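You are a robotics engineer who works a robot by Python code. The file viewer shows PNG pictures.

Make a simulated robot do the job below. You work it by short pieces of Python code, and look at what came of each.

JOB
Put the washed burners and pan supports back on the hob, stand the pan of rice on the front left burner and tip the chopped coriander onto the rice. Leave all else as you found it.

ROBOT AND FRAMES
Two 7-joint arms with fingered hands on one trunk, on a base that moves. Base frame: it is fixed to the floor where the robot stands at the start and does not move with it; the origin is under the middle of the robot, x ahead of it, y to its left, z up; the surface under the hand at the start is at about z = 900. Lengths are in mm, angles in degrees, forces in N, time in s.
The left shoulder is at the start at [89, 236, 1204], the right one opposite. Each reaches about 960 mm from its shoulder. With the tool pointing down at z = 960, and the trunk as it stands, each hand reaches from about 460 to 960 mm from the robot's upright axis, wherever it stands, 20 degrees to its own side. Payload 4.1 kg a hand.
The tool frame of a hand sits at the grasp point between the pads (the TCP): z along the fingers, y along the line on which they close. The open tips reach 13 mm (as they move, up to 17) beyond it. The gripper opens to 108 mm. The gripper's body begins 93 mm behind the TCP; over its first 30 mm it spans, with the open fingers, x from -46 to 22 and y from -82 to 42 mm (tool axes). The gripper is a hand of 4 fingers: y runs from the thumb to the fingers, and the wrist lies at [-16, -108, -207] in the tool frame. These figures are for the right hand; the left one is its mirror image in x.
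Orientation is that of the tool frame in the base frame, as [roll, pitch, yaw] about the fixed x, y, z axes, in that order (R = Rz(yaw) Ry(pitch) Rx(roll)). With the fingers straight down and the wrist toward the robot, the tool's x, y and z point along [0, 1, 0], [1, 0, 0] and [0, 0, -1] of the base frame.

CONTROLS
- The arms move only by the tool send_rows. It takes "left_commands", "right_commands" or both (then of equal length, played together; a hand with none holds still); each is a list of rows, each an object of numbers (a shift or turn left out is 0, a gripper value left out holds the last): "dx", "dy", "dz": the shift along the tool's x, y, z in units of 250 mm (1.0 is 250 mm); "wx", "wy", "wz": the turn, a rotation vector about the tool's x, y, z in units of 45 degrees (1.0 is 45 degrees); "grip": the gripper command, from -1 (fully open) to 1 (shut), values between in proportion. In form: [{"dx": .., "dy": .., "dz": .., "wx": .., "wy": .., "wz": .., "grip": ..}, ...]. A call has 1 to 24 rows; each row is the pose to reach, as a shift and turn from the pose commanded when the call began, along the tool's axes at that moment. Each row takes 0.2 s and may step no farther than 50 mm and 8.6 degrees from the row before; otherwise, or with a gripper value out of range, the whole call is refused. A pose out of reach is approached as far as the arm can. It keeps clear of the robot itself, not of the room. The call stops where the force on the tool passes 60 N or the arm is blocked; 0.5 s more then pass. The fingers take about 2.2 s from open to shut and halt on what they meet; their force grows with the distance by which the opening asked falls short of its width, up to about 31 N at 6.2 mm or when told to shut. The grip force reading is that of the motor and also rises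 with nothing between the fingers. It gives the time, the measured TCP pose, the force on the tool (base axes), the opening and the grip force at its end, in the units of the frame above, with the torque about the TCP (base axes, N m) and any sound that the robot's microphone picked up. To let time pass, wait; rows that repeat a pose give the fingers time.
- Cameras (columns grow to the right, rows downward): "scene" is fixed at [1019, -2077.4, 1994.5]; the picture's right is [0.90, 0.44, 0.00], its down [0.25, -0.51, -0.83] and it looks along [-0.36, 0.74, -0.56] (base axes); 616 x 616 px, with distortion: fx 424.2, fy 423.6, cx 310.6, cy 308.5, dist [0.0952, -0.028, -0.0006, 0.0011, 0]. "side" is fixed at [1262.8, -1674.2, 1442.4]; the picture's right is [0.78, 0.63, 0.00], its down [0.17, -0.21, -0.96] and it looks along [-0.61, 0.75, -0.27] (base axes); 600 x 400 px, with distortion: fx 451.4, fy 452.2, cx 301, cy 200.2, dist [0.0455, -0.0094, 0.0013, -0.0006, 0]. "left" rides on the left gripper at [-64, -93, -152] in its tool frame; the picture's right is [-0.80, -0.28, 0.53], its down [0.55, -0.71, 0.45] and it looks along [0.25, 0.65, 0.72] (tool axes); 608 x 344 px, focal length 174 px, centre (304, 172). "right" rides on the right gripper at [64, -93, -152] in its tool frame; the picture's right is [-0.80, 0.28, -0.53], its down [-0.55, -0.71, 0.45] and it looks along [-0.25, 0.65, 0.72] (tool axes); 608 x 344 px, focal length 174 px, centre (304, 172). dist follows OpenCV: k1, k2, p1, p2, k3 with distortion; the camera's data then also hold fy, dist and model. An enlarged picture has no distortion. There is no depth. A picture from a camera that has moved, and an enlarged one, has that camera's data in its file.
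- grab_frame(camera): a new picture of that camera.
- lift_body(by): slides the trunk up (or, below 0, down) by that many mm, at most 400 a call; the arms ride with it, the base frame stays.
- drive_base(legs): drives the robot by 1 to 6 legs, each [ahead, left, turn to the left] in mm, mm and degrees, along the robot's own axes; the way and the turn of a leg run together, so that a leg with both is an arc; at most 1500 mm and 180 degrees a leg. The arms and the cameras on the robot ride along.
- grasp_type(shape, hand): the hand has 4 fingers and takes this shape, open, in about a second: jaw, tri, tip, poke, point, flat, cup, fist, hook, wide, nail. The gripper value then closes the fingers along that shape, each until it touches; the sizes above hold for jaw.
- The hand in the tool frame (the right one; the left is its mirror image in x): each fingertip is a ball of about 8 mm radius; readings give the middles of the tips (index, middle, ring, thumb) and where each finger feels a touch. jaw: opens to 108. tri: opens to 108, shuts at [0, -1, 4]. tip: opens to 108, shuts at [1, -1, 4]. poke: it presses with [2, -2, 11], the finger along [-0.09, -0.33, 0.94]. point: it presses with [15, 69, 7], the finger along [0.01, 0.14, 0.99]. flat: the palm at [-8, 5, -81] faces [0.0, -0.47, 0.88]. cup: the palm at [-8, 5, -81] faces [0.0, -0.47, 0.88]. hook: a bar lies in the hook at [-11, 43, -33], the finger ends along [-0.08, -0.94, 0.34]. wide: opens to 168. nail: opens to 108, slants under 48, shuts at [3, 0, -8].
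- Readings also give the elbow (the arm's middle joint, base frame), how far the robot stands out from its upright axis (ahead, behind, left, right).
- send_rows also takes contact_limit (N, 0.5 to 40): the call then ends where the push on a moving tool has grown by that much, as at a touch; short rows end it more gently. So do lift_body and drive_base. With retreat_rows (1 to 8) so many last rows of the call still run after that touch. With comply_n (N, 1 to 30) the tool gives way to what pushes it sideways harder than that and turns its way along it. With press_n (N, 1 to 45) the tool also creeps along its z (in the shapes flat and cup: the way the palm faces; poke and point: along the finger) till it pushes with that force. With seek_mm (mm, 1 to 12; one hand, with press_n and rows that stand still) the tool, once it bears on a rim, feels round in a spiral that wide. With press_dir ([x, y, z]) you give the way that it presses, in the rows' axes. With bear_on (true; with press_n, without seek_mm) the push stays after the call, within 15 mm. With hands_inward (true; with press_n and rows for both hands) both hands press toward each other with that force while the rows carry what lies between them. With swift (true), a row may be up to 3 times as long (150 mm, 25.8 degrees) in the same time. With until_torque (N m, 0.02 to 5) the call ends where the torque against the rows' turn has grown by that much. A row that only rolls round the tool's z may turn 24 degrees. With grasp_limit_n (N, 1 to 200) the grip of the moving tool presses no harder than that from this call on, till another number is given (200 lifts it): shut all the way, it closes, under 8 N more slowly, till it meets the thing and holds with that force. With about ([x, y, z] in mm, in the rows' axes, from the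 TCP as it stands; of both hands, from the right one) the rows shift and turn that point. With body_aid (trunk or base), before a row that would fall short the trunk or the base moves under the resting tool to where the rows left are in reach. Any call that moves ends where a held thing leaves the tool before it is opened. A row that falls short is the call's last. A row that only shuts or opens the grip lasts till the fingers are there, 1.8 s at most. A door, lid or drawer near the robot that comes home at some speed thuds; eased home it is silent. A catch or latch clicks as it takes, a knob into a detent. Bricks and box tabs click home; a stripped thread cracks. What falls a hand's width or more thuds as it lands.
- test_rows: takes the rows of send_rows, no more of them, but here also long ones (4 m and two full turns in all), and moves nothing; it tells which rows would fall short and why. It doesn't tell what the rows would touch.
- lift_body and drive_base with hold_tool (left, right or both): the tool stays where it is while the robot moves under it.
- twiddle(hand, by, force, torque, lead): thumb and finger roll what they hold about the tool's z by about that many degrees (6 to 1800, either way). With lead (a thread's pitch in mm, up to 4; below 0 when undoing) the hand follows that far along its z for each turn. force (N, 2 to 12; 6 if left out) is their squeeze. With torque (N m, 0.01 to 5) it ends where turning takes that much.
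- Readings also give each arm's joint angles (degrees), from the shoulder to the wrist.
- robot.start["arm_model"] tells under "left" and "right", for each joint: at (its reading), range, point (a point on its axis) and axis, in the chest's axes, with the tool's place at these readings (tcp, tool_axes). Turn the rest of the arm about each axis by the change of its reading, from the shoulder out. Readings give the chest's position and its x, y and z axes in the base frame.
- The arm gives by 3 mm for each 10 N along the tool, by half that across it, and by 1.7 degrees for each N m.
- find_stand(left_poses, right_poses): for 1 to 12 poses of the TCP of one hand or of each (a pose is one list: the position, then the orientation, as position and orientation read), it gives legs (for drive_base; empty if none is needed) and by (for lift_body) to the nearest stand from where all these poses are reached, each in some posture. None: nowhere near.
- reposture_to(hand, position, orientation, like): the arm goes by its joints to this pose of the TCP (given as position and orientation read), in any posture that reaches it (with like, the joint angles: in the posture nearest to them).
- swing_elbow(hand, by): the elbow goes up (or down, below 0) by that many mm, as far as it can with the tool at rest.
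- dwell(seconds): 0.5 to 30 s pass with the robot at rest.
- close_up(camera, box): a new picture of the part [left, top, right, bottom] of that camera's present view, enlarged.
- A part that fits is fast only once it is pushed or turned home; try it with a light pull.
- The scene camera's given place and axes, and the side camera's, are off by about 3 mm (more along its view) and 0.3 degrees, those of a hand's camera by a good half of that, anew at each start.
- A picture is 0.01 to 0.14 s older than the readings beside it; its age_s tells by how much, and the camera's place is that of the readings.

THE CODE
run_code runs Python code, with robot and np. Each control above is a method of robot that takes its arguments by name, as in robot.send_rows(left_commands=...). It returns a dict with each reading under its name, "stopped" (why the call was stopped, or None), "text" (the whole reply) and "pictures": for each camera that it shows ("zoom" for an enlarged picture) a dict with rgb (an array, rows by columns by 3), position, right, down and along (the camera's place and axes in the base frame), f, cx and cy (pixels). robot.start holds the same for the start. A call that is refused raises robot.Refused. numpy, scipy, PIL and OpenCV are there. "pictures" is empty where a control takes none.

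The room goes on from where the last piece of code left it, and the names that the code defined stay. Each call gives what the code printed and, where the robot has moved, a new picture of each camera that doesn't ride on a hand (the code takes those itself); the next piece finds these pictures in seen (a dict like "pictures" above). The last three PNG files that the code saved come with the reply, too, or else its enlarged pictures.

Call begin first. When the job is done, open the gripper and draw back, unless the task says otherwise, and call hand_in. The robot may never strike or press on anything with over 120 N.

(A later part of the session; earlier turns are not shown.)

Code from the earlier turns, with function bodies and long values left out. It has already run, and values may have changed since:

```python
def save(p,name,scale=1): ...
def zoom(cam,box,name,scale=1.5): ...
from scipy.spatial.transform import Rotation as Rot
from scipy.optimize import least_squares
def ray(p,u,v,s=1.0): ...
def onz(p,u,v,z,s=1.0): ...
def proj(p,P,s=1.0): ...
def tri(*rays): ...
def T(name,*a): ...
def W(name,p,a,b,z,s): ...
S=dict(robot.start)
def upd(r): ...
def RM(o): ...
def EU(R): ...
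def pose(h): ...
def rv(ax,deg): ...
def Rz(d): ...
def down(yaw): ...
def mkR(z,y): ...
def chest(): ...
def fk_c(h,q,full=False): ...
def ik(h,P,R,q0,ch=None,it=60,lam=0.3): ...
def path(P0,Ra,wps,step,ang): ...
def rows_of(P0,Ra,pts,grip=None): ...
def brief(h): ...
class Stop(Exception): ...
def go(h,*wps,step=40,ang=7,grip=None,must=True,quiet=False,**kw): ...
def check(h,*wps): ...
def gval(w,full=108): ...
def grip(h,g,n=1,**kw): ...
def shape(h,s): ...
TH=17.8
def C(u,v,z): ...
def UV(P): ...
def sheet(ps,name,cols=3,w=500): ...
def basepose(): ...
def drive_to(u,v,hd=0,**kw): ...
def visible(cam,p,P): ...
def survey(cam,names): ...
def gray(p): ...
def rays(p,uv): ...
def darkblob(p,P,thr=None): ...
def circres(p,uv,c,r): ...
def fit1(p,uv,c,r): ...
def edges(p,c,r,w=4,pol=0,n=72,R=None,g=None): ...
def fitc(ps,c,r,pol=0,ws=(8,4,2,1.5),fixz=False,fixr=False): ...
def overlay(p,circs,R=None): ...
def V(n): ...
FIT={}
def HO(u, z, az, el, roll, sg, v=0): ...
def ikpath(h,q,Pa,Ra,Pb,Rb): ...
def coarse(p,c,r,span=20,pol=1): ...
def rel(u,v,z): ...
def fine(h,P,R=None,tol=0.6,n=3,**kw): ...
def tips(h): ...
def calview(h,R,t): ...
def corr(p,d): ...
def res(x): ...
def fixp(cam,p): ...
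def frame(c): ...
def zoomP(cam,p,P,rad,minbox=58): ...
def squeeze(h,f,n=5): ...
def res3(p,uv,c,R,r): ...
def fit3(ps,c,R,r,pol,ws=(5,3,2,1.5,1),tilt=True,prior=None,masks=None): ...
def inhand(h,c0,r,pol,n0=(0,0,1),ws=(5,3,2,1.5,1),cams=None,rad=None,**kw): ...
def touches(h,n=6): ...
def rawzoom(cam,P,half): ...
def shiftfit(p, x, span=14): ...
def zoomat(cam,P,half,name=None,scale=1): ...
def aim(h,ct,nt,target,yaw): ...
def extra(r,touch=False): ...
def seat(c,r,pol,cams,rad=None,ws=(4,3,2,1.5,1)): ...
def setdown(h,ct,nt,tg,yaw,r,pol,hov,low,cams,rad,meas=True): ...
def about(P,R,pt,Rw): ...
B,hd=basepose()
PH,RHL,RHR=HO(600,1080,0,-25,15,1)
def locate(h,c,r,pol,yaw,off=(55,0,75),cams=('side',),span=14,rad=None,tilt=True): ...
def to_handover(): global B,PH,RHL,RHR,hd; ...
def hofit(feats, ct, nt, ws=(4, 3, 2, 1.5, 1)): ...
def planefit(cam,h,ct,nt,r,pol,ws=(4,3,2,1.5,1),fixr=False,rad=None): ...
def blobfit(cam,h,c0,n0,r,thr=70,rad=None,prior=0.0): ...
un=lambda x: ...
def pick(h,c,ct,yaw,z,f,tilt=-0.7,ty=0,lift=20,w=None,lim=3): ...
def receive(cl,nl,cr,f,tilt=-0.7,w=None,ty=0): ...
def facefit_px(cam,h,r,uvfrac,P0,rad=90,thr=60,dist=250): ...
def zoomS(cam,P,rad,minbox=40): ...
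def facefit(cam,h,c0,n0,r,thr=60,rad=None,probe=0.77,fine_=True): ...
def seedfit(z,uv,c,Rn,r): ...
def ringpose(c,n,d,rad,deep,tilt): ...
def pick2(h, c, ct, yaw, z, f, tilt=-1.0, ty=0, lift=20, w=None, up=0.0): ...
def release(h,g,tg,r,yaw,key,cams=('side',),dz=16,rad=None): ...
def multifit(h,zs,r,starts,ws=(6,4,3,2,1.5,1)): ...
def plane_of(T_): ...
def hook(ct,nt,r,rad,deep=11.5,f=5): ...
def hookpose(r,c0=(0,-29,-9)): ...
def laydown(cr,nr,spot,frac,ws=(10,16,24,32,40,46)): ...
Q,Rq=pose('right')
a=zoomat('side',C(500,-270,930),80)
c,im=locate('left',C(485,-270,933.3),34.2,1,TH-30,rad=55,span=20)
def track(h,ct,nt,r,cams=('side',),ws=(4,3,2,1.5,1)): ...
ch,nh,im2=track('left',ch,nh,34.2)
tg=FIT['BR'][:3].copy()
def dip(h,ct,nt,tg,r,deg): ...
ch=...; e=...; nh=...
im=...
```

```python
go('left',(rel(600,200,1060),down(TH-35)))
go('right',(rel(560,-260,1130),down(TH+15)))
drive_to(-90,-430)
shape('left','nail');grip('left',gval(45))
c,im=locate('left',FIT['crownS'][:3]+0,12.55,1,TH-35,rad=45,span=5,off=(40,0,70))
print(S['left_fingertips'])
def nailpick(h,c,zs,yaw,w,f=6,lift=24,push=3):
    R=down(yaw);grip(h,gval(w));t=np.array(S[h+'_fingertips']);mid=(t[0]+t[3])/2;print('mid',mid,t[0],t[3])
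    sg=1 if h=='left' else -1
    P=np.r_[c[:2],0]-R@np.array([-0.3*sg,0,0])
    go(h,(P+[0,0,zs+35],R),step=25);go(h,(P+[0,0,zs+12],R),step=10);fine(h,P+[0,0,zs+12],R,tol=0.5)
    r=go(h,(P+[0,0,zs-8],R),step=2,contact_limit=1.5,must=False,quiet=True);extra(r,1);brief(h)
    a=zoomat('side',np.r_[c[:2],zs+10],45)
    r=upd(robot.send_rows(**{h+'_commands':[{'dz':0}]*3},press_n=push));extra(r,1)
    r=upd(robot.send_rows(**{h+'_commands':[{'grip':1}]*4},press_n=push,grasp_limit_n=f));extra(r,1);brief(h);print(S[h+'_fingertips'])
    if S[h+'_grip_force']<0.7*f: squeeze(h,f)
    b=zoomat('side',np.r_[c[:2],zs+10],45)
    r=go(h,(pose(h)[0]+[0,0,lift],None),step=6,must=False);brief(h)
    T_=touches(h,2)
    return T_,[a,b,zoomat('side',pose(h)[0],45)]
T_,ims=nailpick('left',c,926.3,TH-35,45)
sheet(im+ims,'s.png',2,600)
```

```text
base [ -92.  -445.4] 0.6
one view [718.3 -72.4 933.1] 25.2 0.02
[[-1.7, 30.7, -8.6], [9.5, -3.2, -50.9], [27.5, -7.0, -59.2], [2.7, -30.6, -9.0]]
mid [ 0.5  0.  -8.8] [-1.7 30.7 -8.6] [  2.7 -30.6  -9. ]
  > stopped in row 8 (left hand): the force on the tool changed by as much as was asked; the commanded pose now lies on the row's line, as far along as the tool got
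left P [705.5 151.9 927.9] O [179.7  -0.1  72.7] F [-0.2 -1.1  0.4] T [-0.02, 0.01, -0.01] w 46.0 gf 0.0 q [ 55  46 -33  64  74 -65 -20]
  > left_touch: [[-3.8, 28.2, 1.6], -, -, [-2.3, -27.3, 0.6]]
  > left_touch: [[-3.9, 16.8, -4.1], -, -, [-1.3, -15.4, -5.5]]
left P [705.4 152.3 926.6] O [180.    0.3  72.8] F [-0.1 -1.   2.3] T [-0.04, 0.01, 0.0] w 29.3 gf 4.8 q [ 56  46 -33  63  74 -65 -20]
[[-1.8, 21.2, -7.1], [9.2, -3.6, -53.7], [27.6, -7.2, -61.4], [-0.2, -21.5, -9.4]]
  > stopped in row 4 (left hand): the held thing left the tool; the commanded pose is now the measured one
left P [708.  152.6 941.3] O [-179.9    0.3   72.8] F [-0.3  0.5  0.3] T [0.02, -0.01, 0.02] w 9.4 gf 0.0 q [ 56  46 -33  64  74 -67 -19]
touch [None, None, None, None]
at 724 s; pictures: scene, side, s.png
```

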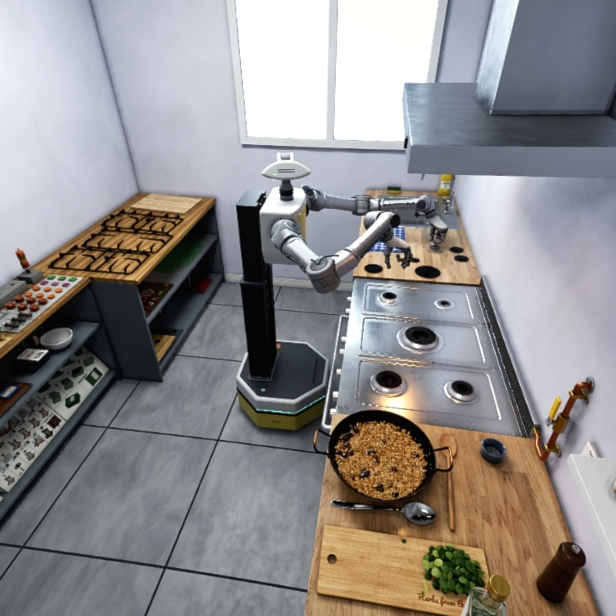

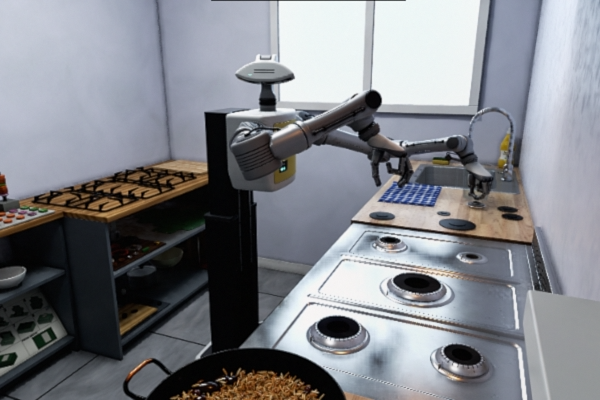

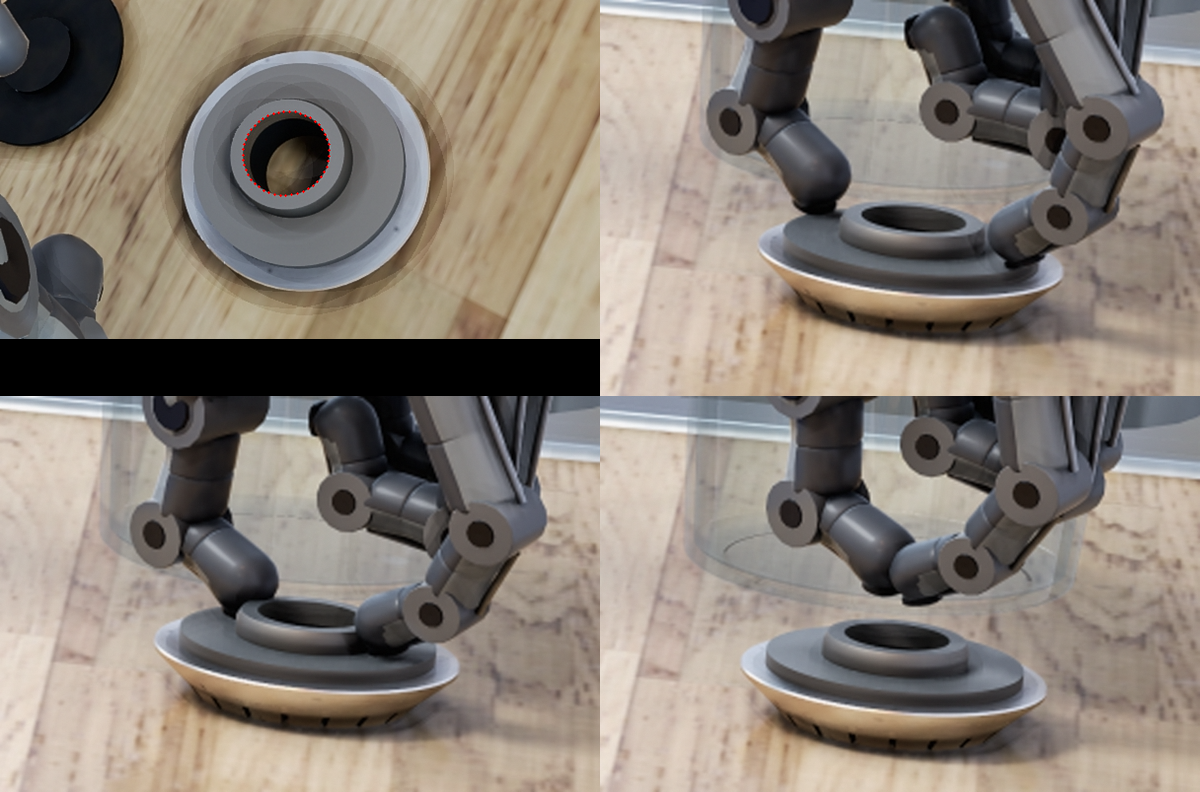

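```python
go('left',(pose('left')[0]+[0,0,40],None),step=10)
shape('left','tri');grip('left',gval(88))
c,im=locate('left',c,12.55,1,TH-35,rad=45,span=8,off=(45,0,70))
grip('right',gval(37))
T_=pick('left',c,(2.3,0),TH-35,925,5,tilt=-0.7)
go('left',(C(620,-150,990),None),step=20)
to_handover()
T_=touches('left',1)
go('right',(PH-RHR[:,2]*70-RHR[:,0]*40,RHR))
c0,n0=plane_of(T_);print(c0,n0)
ct,nt,im=facefit('right','left',c0+13*n0,n0,22.1,thr=50,rad=48,probe=0.8)
sheet([im],'s.png',1,608)
```

```text
one view [717.9 -79.  933.1] 25.1 0.04
left P [709.1 143.6 925.5] O [179.3  -0.3  73. ] F [-0.4  0.9  0.3] T [0.02, -0.01, -0.02] w 86.4 gf 0.1 q [ 54  45 -32  66  72 -65 -18]
ball z [921.7 921.8 984.4 923.5]
squeeze 1 w 67.6 gf 4.4 F [0.5, -1.0, 0.0] tips [[-10.1, 41.1, 4.1], [9.6, 41.1, 3.7], [27.1, -6.5, -66.6], [4.1, -42.5, 3.1]] touch ['left_touch: [[-8.4, 35.4, 4.2], [8.0, 34.8, 4.0], -, [4.2, -36.5, 3.8]]']
ball z [921.8 922.4 992.2 921.9]
left P [707.8 143.6 944.9] O [179.2  -0.3  73. ] F [-0.1  0.  -0.5] T [0.0, 0.02, 0.01] w 67.7 gf 5.1 q [ 56  47 -33  67  73 -66 -17]
touch [array([-9.1, 36. ,  4.2]), array([ 8.1, 35. ,  5.2]), None, array([  3.6, -36.2,   4.1])]
left P [ 616.9 -261.7 1085.4] O [ -64.2  -13.6 -168.3] F [ 0.   0.6 -0.8] T [-0.01, 0.01, -0.01] w 67.4 gf 5.4 q [ 46  45 -35 105 126 -56 137]
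elbow [ 258.1   25.  1051.3]
touch [array([-8.8, 35.9,  4.7]), array([ 8.7, 36.1,  5. ]), None, array([  4.1, -35.7,   4.9])]
[2.  0.1 4.9] [-0. -0.  1.]
face [ 0.8  0.6 18.3] [ -0.9   0.  100. ] inl 123
at 758 s; pictures: scene, side, s.png
```

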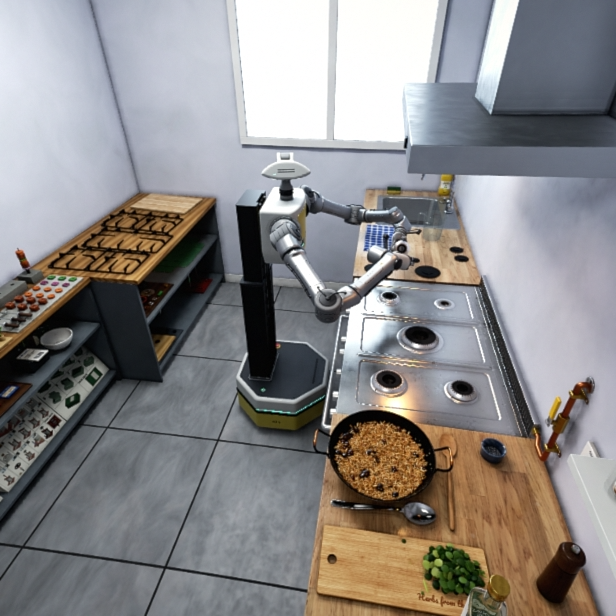

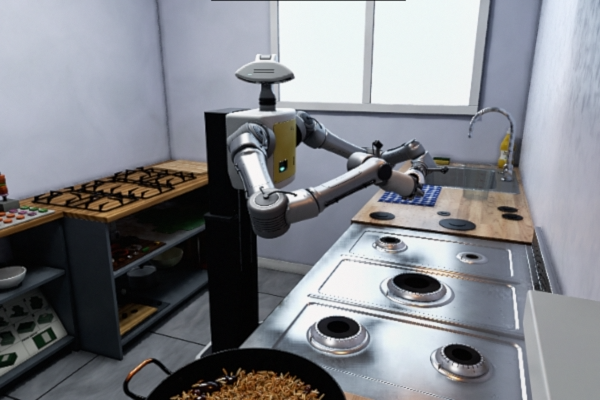

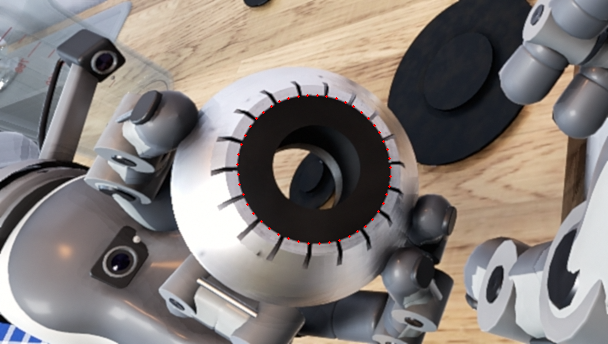

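```python
grip('right',gval(32));print(S['right_fingertips'])
ims,ok=hook(ct,nt,22.1,25.5,deep=11.5,f=4);sheet(ims,'s.png',2,608)
```

```text
[[8.9, 22.3, 4.4], [-9.2, 22.5, 4.4], [-26.8, -8.5, -61.1], [-1.0, -22.0, 2.1]]
again [ 0.2 -1.5 18.8] [ -0.8   0.3 100. ] 110
to go [-0.1  0.  -0.6] [ 272.3 -909.7 1086.6]
squeeze 4 w 12.3 gf 3.6 F [0.2, -0.8, 0.5] tips [[8.9, 10.6, 4.7], [-8.3, 14.3, 4.1], [-26.1, -6.0, -68.1], [0.5, -11.2, 2.9]] touch ['right_touch: [[7.2, 15.9, -16.5], [-11.4, 12.9, -0.9], -, [8.2, -20.2, -16.6]]']
touch [array([  7.9,  16. , -17.4]), array([-10.8,  11.5,  -1.6]), None, array([  7.7, -20.3, -17.2])]
touch [array([-11.2,  25. ,   3.7]), None, None, array([  7. , -29.5,  10.4])]
at 768 s; pictures: scene, side, s.png
```

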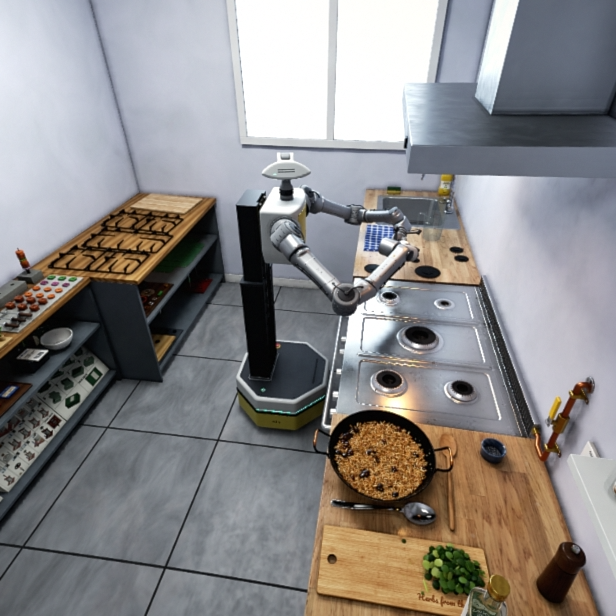

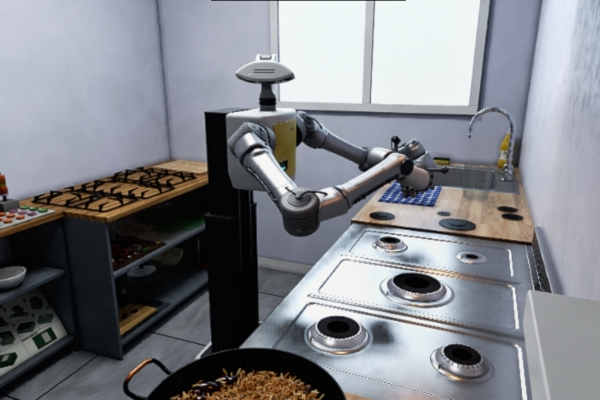

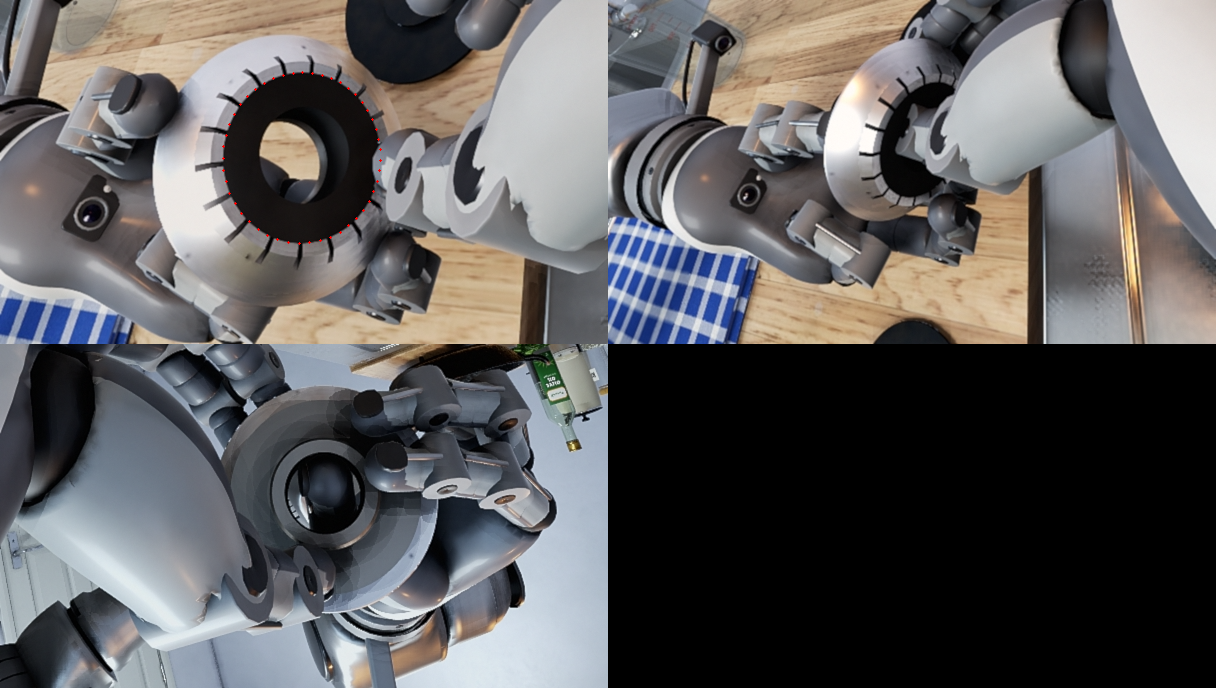

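```python
grip('left',gval(92),2)
Q,Rq=pose('right');P,R=pose('left')
r=go('right',(Q+R[:,2]*30,None),step=4,contact_limit=2,must=False)
go('right',(Q+R[:,2]*90,None),step=15);T_=touches('right',1)
go('left',(rel(560,260,1100),RHL),(rel(520,380,1120),down(hd-20)),step=35,ang=7)
go('right',(C(500,-280,1010),down(hd+10)),step=25,ang=5);brief('right');T_=touches('right',1)
Q,Rq=pose('right')
sheet([zoomS('right',Q+Rq@[0,-22,-8],48),zoomat('side',Q+Rq@[0,-22,-8],50)],'s.png',2,608)
```

```text
touch [array([  9.4,  13.5, -16.5]), array([-9.1,  4.1, -1.7]), None, array([  4. , -10.5, -17.4])]
right P [ 563.2 -114.3 1006.8] O [179.7   0.1 118.2] F [-0.5  0.3 -0.1] T [0.02, -0.01, -0.02] w 2.6 gf 2.9 q [  87   19  -67   88 -129   86 -105]
touch [array([ 10.5,  13.5, -19.1]), None, None, array([  4.4,  -9.7, -21.5])]
at 786 s; pictures: scene, side, s.png
```

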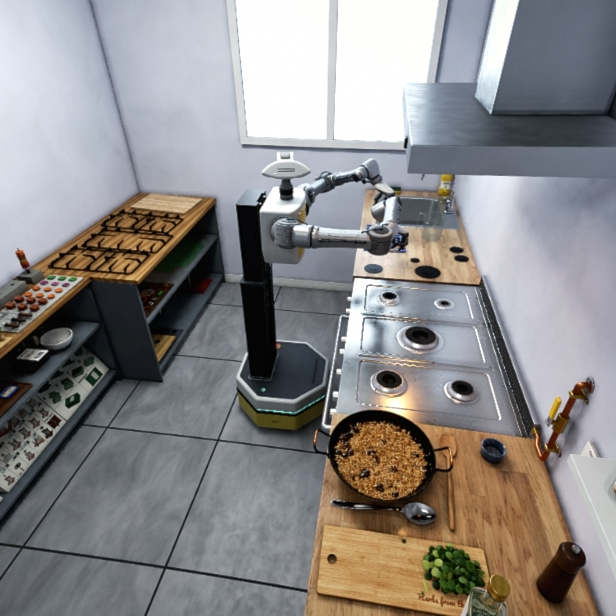

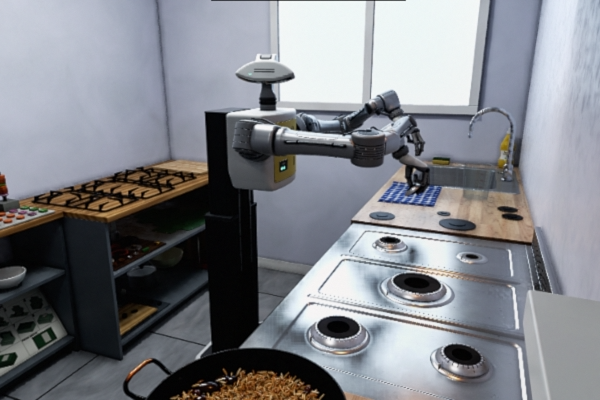

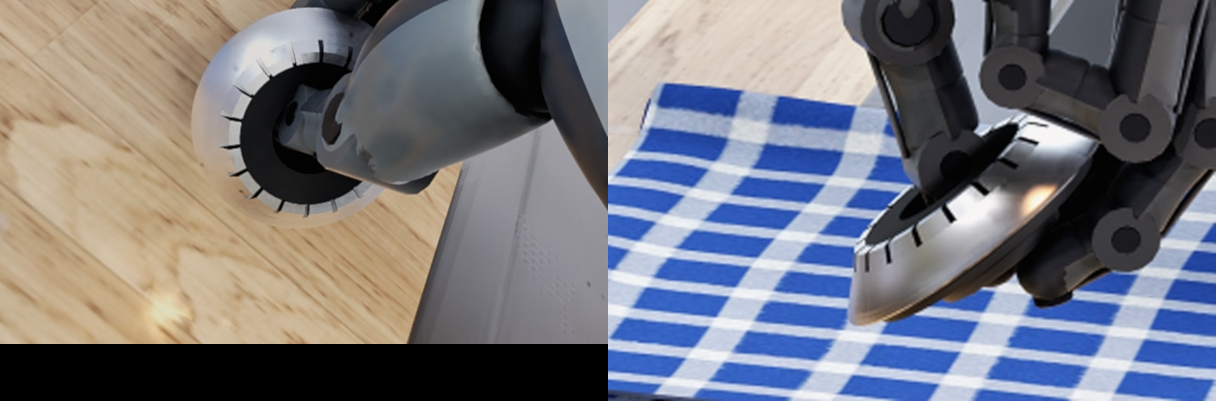

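```python
cr=np.array([0,-20,-16.]);nr=np.array([0.05,0.6,0.8]);nr/=np.linalg.norm(nr)
ims=laydown(cr,nr,C(480,-280,910),0.35,ws=(8,14,20,26,32,36))
Q,Rq=pose('right')
go('right',(Q+C(3,0,6),None),(Q+C(6,0,20),None),(Q+C(8,0,50),None),step=3)
ims.append(zoomat('side',C(480,-280,935),80));touches('right',1)
sheet(ims,'s.png',3,460)
```

```text
right P [ 559.6 -113.8  964.7] O [-167.2    1.1  118.8] F [-1.2  0.2 -0.3] T [0.03, -0.03, 0.03] w 3.5 gf 3.3 q [  84   15  -66   76 -121   86 -115]
  > right_touch: [[10.7, 13.0, -19.7], -, -, [5.2, -9.9, -21.7]]
  > stopped in row 19 (right hand): the force on the tool changed by as much as was asked; the commanded pose now lies on the row's line, as far along as the tool got
right P [ 557.  -111.7  928. ] O [-167.5    1.   118.8] F [-1.2 -0.1  1.9] T [0.05, 0.0, 0.03] w 35.2 gf 0.0 q [  81   14  -68   75 -123   83 -114]
touch [array([12. , 27.9, 12.4]), None, None, None]
touch [None, None, None, None]
at 804 s; pictures: scene, side, s.png
```

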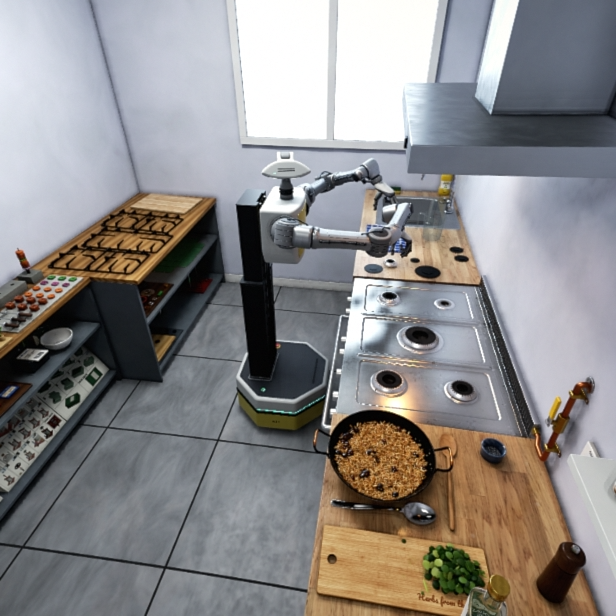

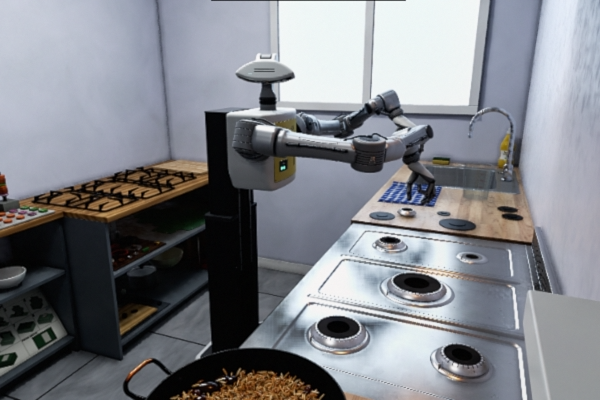

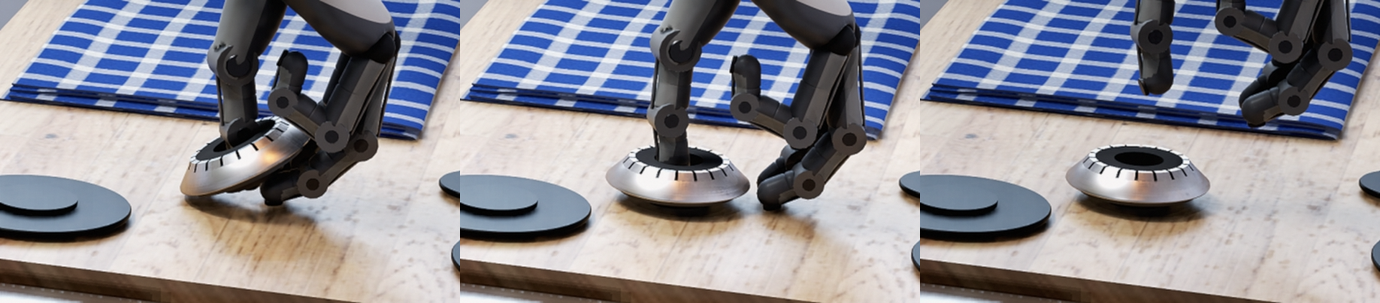

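```python
go('right',(C(450,-400,1080),down(hd+10)),(rel(480,-420,1140),down(hd)))
drive_to(-85,-580)
grip('left',gval(86))
go('left',(C(470,-220,1060),down(TH-40)))
c,im=locate('left',C(470,-280,933.3),22.1,1,TH-40,rad=45,span=18)
T_=pick2('left',c,(2.3,0),TH-40,922.5,5,tilt=-0.7,up=-0.5)
ch,nh,im=track('left',[2.3,0,-10],[0,0,1],22.1)
tg=FIT['BL'][:3].copy();tg[2]=903
go('left',(pose('left')[0]+[0,0,20],None),step=8)
P,R=aim('left',ch,nh,tg+[0,0,62],TH-45);go('left',(P,R),step=25)
ch,nh,im=track('left',ch,nh,22.1);touches('left',1);brief('left')
if nh[2]>0.99:
    ch,nh,e,im=setdown('left',ch,nh,tg,TH-45,22.1,1,31,12,['left','side'],55)
    if e[2]<21.5: im+=release('left',gval(86),tg,22.1,TH-45,'topBL')
sheet(im,'s.png',2,500)
```

```text
base [ -80.5 -570.4] 0.0
one view [ 473.6 -282.5  933.3] 44.5 0.05
  > left_touch: [-, -, -, [1.4, -52.0, 13.1]]
  > stopped in row 14 (left hand): the force on the tool changed by as much as was asked; the commanded pose now lies on the row's line, as far along as the tool got
left P [ 536.5 -126.3  923.2] O [179.2   0.   67.9] F [ 0.  -0.2  2.4] T [-0.01, -0.02, -0.01] w 86.4 gf 0.0 q [ 20  60 -21 128  61 -69  11]
ball z [919.6 920.  982.8 919.9]
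squeeze 1 w 66.9 gf 5.2 F [0.5, 0.9, 3.7] tips [[-10.6, 39.9, 4.2], [8.2, 41.3, 4.1], [26.8, -7.0, -62.8], [4.2, -43.3, 1.8]] touch ['left_touch: [[-8.4, 33.0, 1.6], [9.6, 37.4, 7.3], -, [2.3, -39.7, 4.0]]']
ball z [919.8 919.9 986.2 921.2]
left P [ 537.5 -127.2  941.7] O [179.3   0.   67.8] F [ 1.   0.6 -0.4] T [0.0, 0.03, 0.01] w 58.0 gf 5.6 q [ 21  62 -20 129  63 -70  12]
touch [array([ -9.9,  36.7, -11.1]), array([ 8.7, 31.5, -3.8]), None, array([  3.2, -32.5,   1.6])]
multi [  3.    2.4 -10.3] [-18.9   1.5  98.2] inl [66, 65, 64, 58, 50]
multi [  0.2   7.  -12.3] [  0.2   0.  100. ] inl [70, 68, 58, 55, 51]
touch [array([ -9.2,  37.2, -10.9]), array([ 9.1, 32. , -3.4]), None, array([  2.8, -32. ,   1.9])]
left P [ 861.9 -351.9  957.4] O [-179.4  -10.8   63. ] F [ 0.2 -0.5 -1. ] T [0.01, -0.01, 0.0] w 57.5 gf 5.2 q [ 66  18 -49  72  44 -68  10]
inhand left [  0.9   6.  -12.7] tilt [6.3 3.3] inl 66
err [-2.5 -0.4 28.5]
  > stopped in row 5 (left hand): the force on the tool changed by as much as was asked; the commanded pose now lies on the row's line, as far along as the tool got
left P [ 857.  -348.9  916.7] O [-177.     6.3   62.7] F [0.3 0.4 1.2] T [0.0, -0.06, -0.04] w 57.8 gf 5.2 q [ 66  15 -43  60  61 -67   1]
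rel [-0.   2.3 25.9]
inhand left [ -0.5   7.6 -13.7] tilt [7.3 3.1] inl 58
rel [ 0.9  0.4 27. ] tilt [0.6 0.8]
at 839 s; pictures: scene, side, s.png
```

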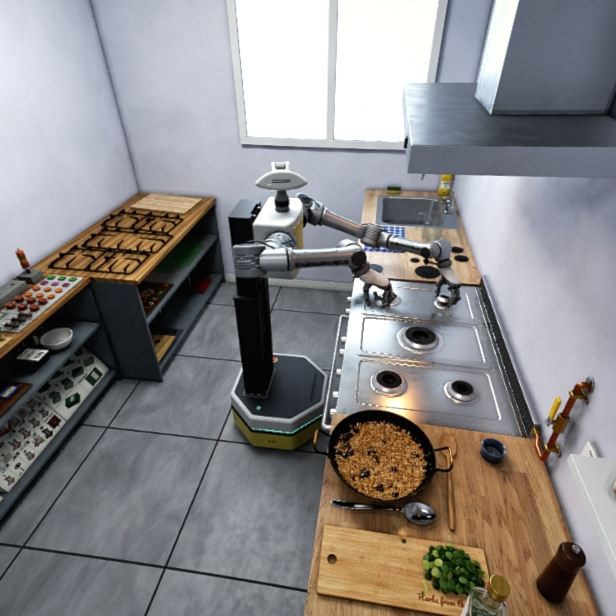

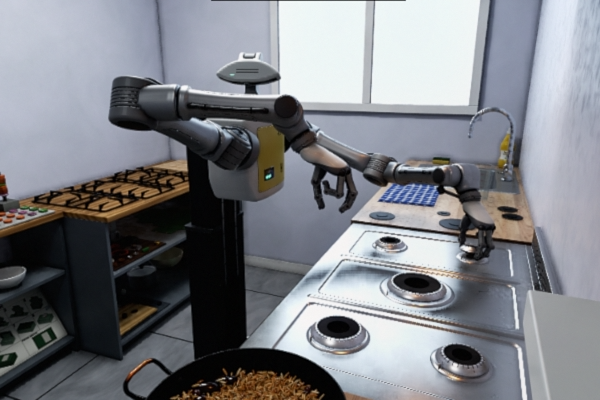

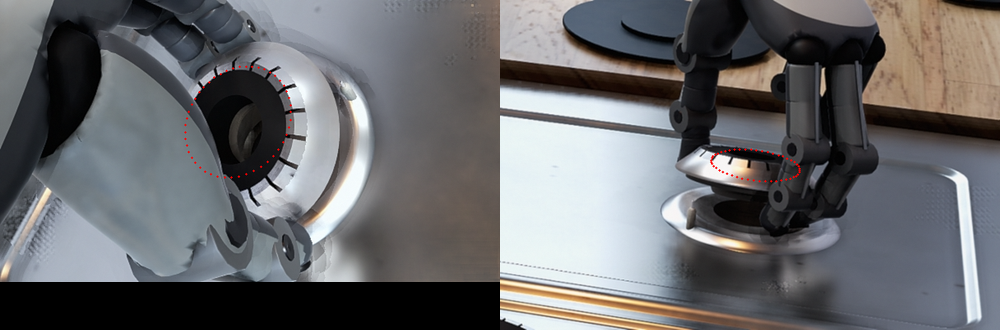

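```python
go('left',(pose('left')[0]+[0,0,12],None),step=4)
T_=touches('left',2);c0,n0=plane_of(T_);print(c0,n0)
ch,nh,im=track('left',c0-13*n0,n0,22.1,ws=(6,4,3,2,1.5,1))
sheet(im,'s.png',2,600)
```

```text
touch [array([ -9.9,  37.2, -12.2]), None, None, array([  2.6, -31.9,   1.9])]
code65:8: RuntimeWarning: invalid value encountered in divide
  t=[a for a in T_ if a is not None];n=np.cross(t[1]-t[0],t[-1]-t[0]);n/=np.linalg.norm(n);n*=np.sign(n[2]);return np.mean([(t[0]+t[1])/2,t[-1]],0),n
[ -0.5 -14.6  -1.6] [nan nan nan]
Traceback (most recent call last):
  File "code79", line 4, in <module>
    ch,nh,im=track('left',c0-13*n0,n0,22.1,ws=(6,4,3,2,1.5,1))
             ~~~~~^^^^^^^^^^^^^^^^^^^^^^^^^^^^^^^^^^^^^^^^^^^^
  File "code71", line 9, in track
    return multifit(h,zs,r,st,ws=ws)
  File "code63", line 5, in multifit
    cc,RR,k=fit3(zs,P+R@np.array(c0,float),R@mkR(n0,[0,1,0]),r,1,ws=ws);out.append((k,cc,RR))
            ~~~~^^^^^^^^^^^^^^^^^^^^^^^^^^^^^^^^^^^^^^^^^^^^^^^^^^^^^^^
  File "code25", line 15, in fit3
    s=least_squares(f,np.zeros(5),loss='cauchy',f_scale=fs);c,R=un(s.x)
ValueError: Residuals are not finite in the initial point.
at 842 s; pictures: scene, side, 1136_zoom.png, 1137_zoom.png
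```

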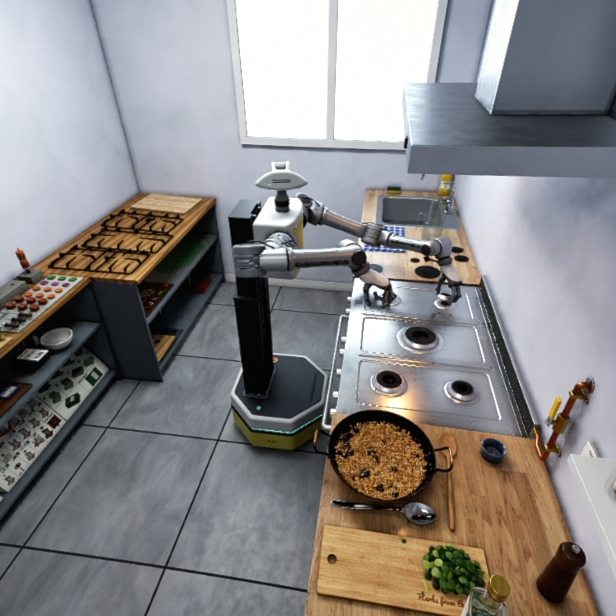

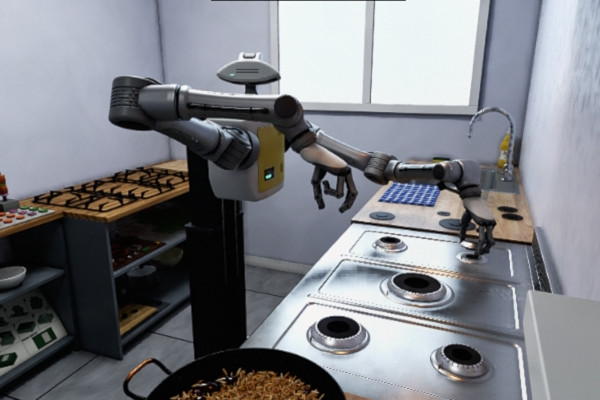

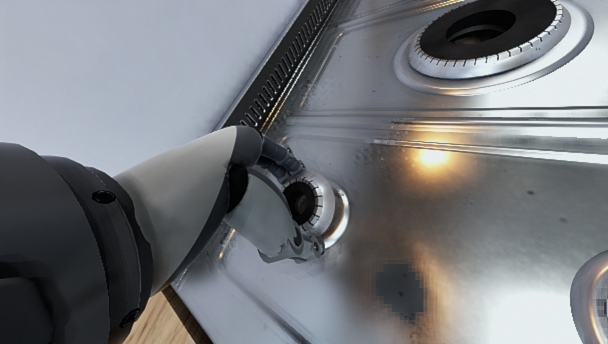

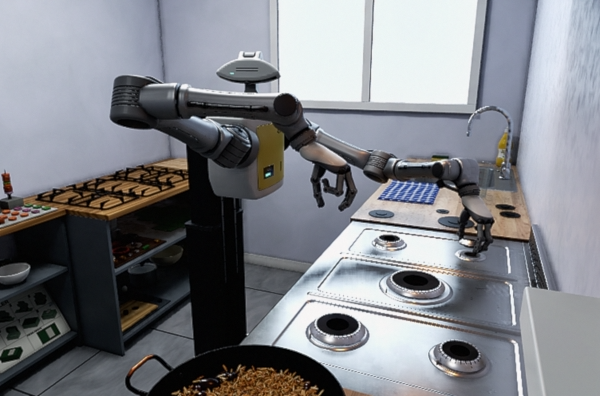

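```python
T3=[np.array([-9.2,37.2,-10.9]),np.array([9.1,32.,-3.4]),None,np.array([2.8,-32.,1.9])]
c0,n0=plane_of(T3);print(c0,n0*100)
P,R=pose('left');zs=[zoomS('left',P+R@c0,46),zoomat('side',P+R@c0,46),zoomat('scene',P+R@c0,50)]
st=[]
for a in(-0.08,0,0.08):
  for dx in(-5,-2,1):
    n_=n0+[a,0,0];n_/=np.linalg.norm(n_);st.append((c0+[dx,0,dx*0.3]-13*n_,n_))
ch,nh,im=multifit('left',zs,22.1,st,ws=(4,3,2,1.5,1))
print(P+R@(ch+23.3*nh)-tg)
sheet(im,'s.png',3,460)
```

```text
[ 1.4  1.3 -2.6] [-35.   11.1  93. ]
multi [ -4.1   0.2 -17.7] [-27.8  11.4  95.4] inl [81, 64, 59, 52, 50]
[-9.5 -7.5 22. ]
at 842 s; pictures: s.png
```

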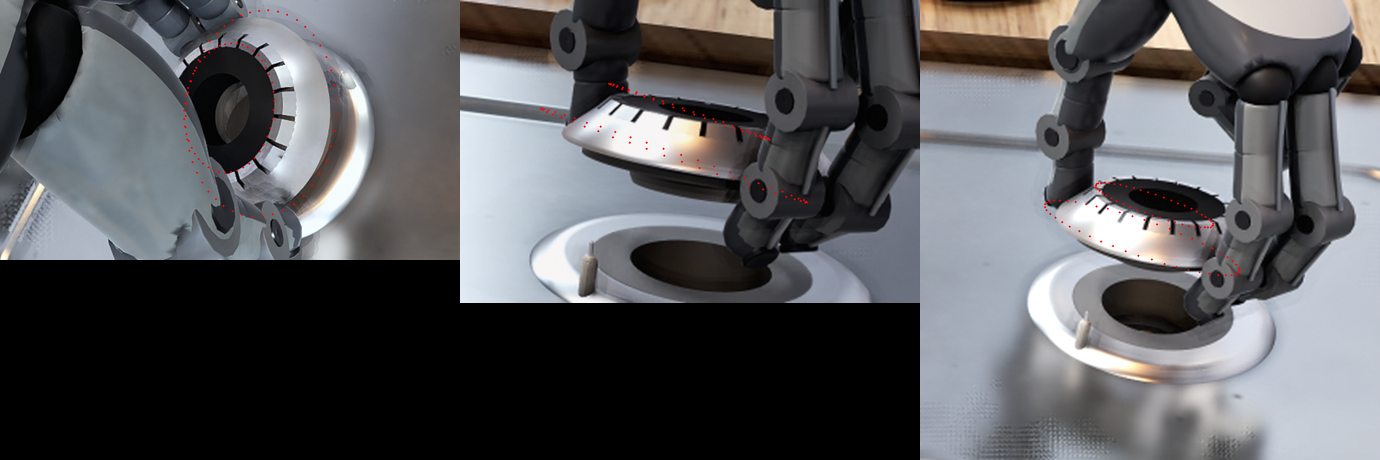

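```python
def seed2(pairs,c,Rn,r):
    un=lambda x:(c+x[:3],Rn@Rot.from_rotvec([x[3]*0.02,x[4]*0.02,0]).as_matrix())
    s=least_squares(lambda x:np.concatenate([res3(z,np.array(uv,float),*un(x),r) for z,uv in pairs]+[x*0.02]),np.zeros(5));cc,RR=un(s.x)
    return fit3([z for z,_ in pairs],cc,RR,r,1,ws=(1.5,1))
cc,RR,k=seed2([(zs[0],np.array([(205,50),(240,50),(265,70),(274,105),(268,140),(250,165),(228,173),(185,80)])*608/460),(zs[2],np.array([(180,195),(210,180),(260,180),(300,198),(280,218),(230,220),(195,208)])*616/460)],P+R@ch,R@mkR([-0.1,0.15,1],[0,1,0]),22.1)
ch=R.T@(cc-P);nh=R.T@RR[:,2];print(ch,nh*100,k,cc+23.3*RR[:,2]-tg,RR[:,2])
sheet([overlay(z,[np.r_[cc,22.1],np.r_[cc+13*RR[:,2],36.8],np.r_[cc+23.3*RR[:,2],17.5]],RR) for z in zs],'s.png',3,460)
print(S['left_fingertips'])
```

```text
[ -1.3   0.2 -19.4] [-2.8 20.3 97.9] 117 [-3.7 -0.8 22.1] [ 0.1 -0.2 -1. ]
[[-9.6, 36.4, 4.9], [9.0, 33.8, 3.2], [27.5, -5.0, -70.8], [4.3, -38.7, 3.0]]
at 842 s; pictures: s.png
```

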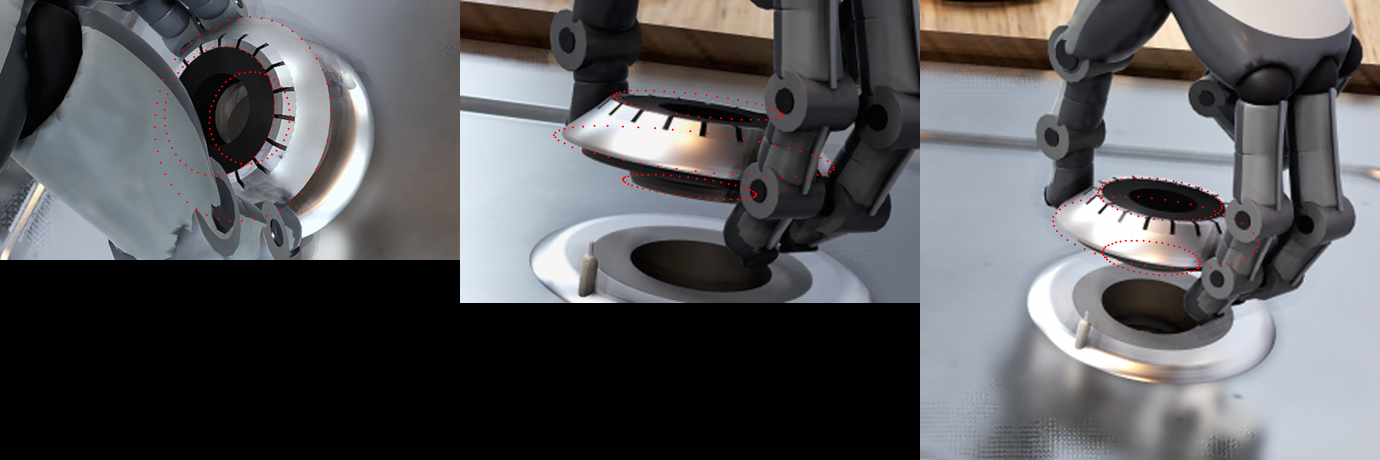

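```python
sp=ch+23.3*nh;R=down(TH-45)@rv([0,1,0],1.5)
P=tg+[0,0,20]-R@sp;go('left',(P,R),step=4,ang=2);fine('left',P,R,tol=0.5)
r=go('left',(P-[0,0,18],R),step=1.5,contact_limit=1.5,must=False,quiet=True);extra(r,1)
P,R=pose('left');print('spigot',P+R@sp-tg)
cc,RR,k=fit3([zoomS('left',P+R@ch,46),zoomat('side',P+R@ch,46),zoomat('scene',P+R@ch,50)],P+R@ch,R@mkR(nh,[0,1,0]),22.1,1,ws=(2,1.5,1));print(cc+23.3*RR[:,2]-tg,k)
for w in (62,68,74,80): grip('left',gval(w))
im=release('left',gval(88),tg,22.1,TH-45,'topBL')
sheet(im,'s.png',2,600)
```

```text
> left_touch: [[-10.4, 36.8, -12.2], -, -, [3.0, -32.5, 1.8]]
  > stopped in row 9 (left hand): the force on the tool changed by as much as was asked; the commanded pose now lies on the row's line, as far along as the tool got
spigot [0.8 0.1 7.9]
[0.9 2.8 7. ] 155
seat [ 715.5 -598.8  919. ] tilt [-0.  -0.2] inl 175
off [ 0.4  0.8 16. ]
at 854 s; pictures: scene, side, s.png
```

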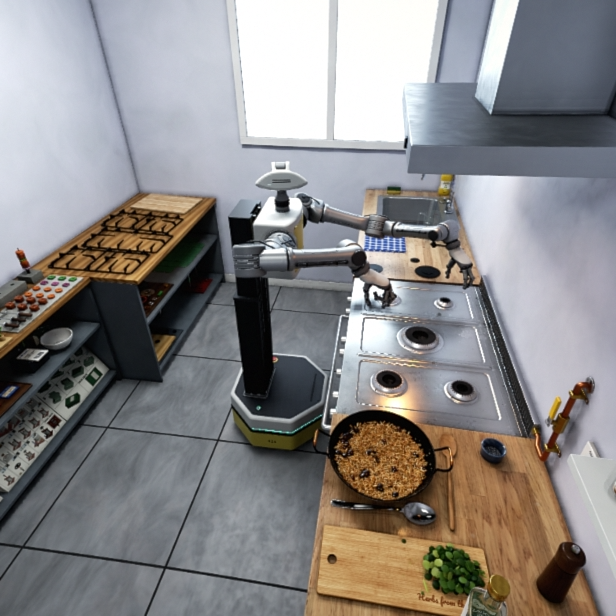

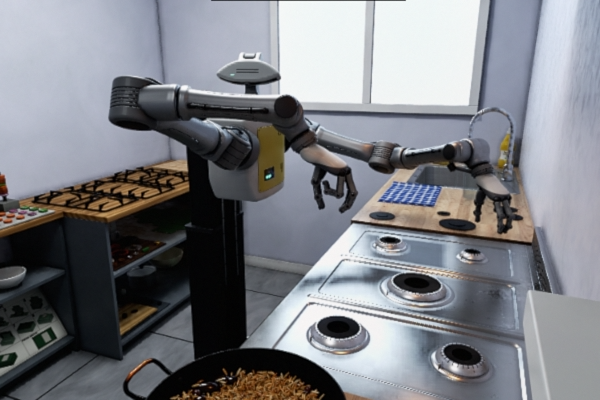

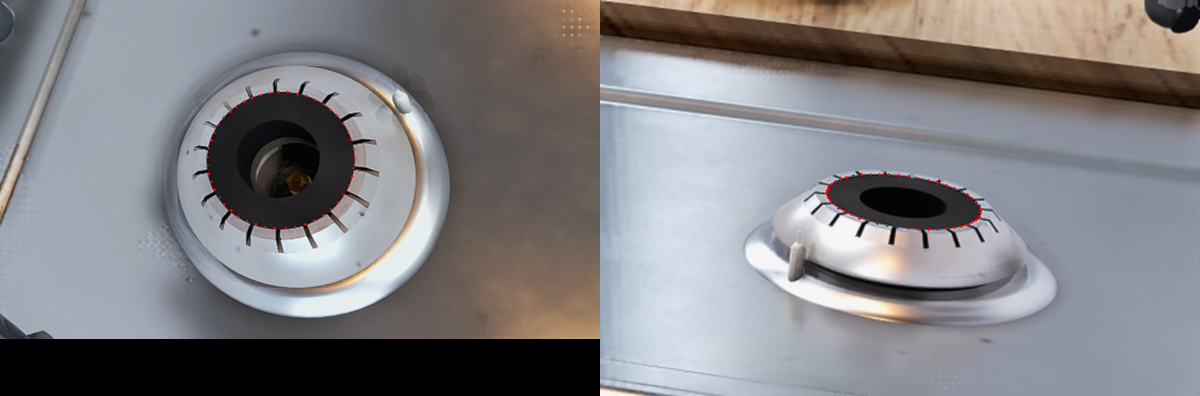

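```python
go('left',(rel(600,200,1060),down(TH-35)))
drive_to(-200,-450)
go('left',(C(330,-230,1010),down(TH-30)))
p=frame('left');save(p,'l.png',2)
zc=zoomS('left',C(390,-338,913),65)
z2_=zoomat('side',C(390,-338,913),40)
sheet([zc,z2_,zoomat('side',C(600,-219,913),30),zoomat('side',C(290,-300,850),200)],'s.png',2,600)
```

```text
base [-201.3 -448.3] -0.1
at 859 s; pictures: scene, side, l.png, s.png
```

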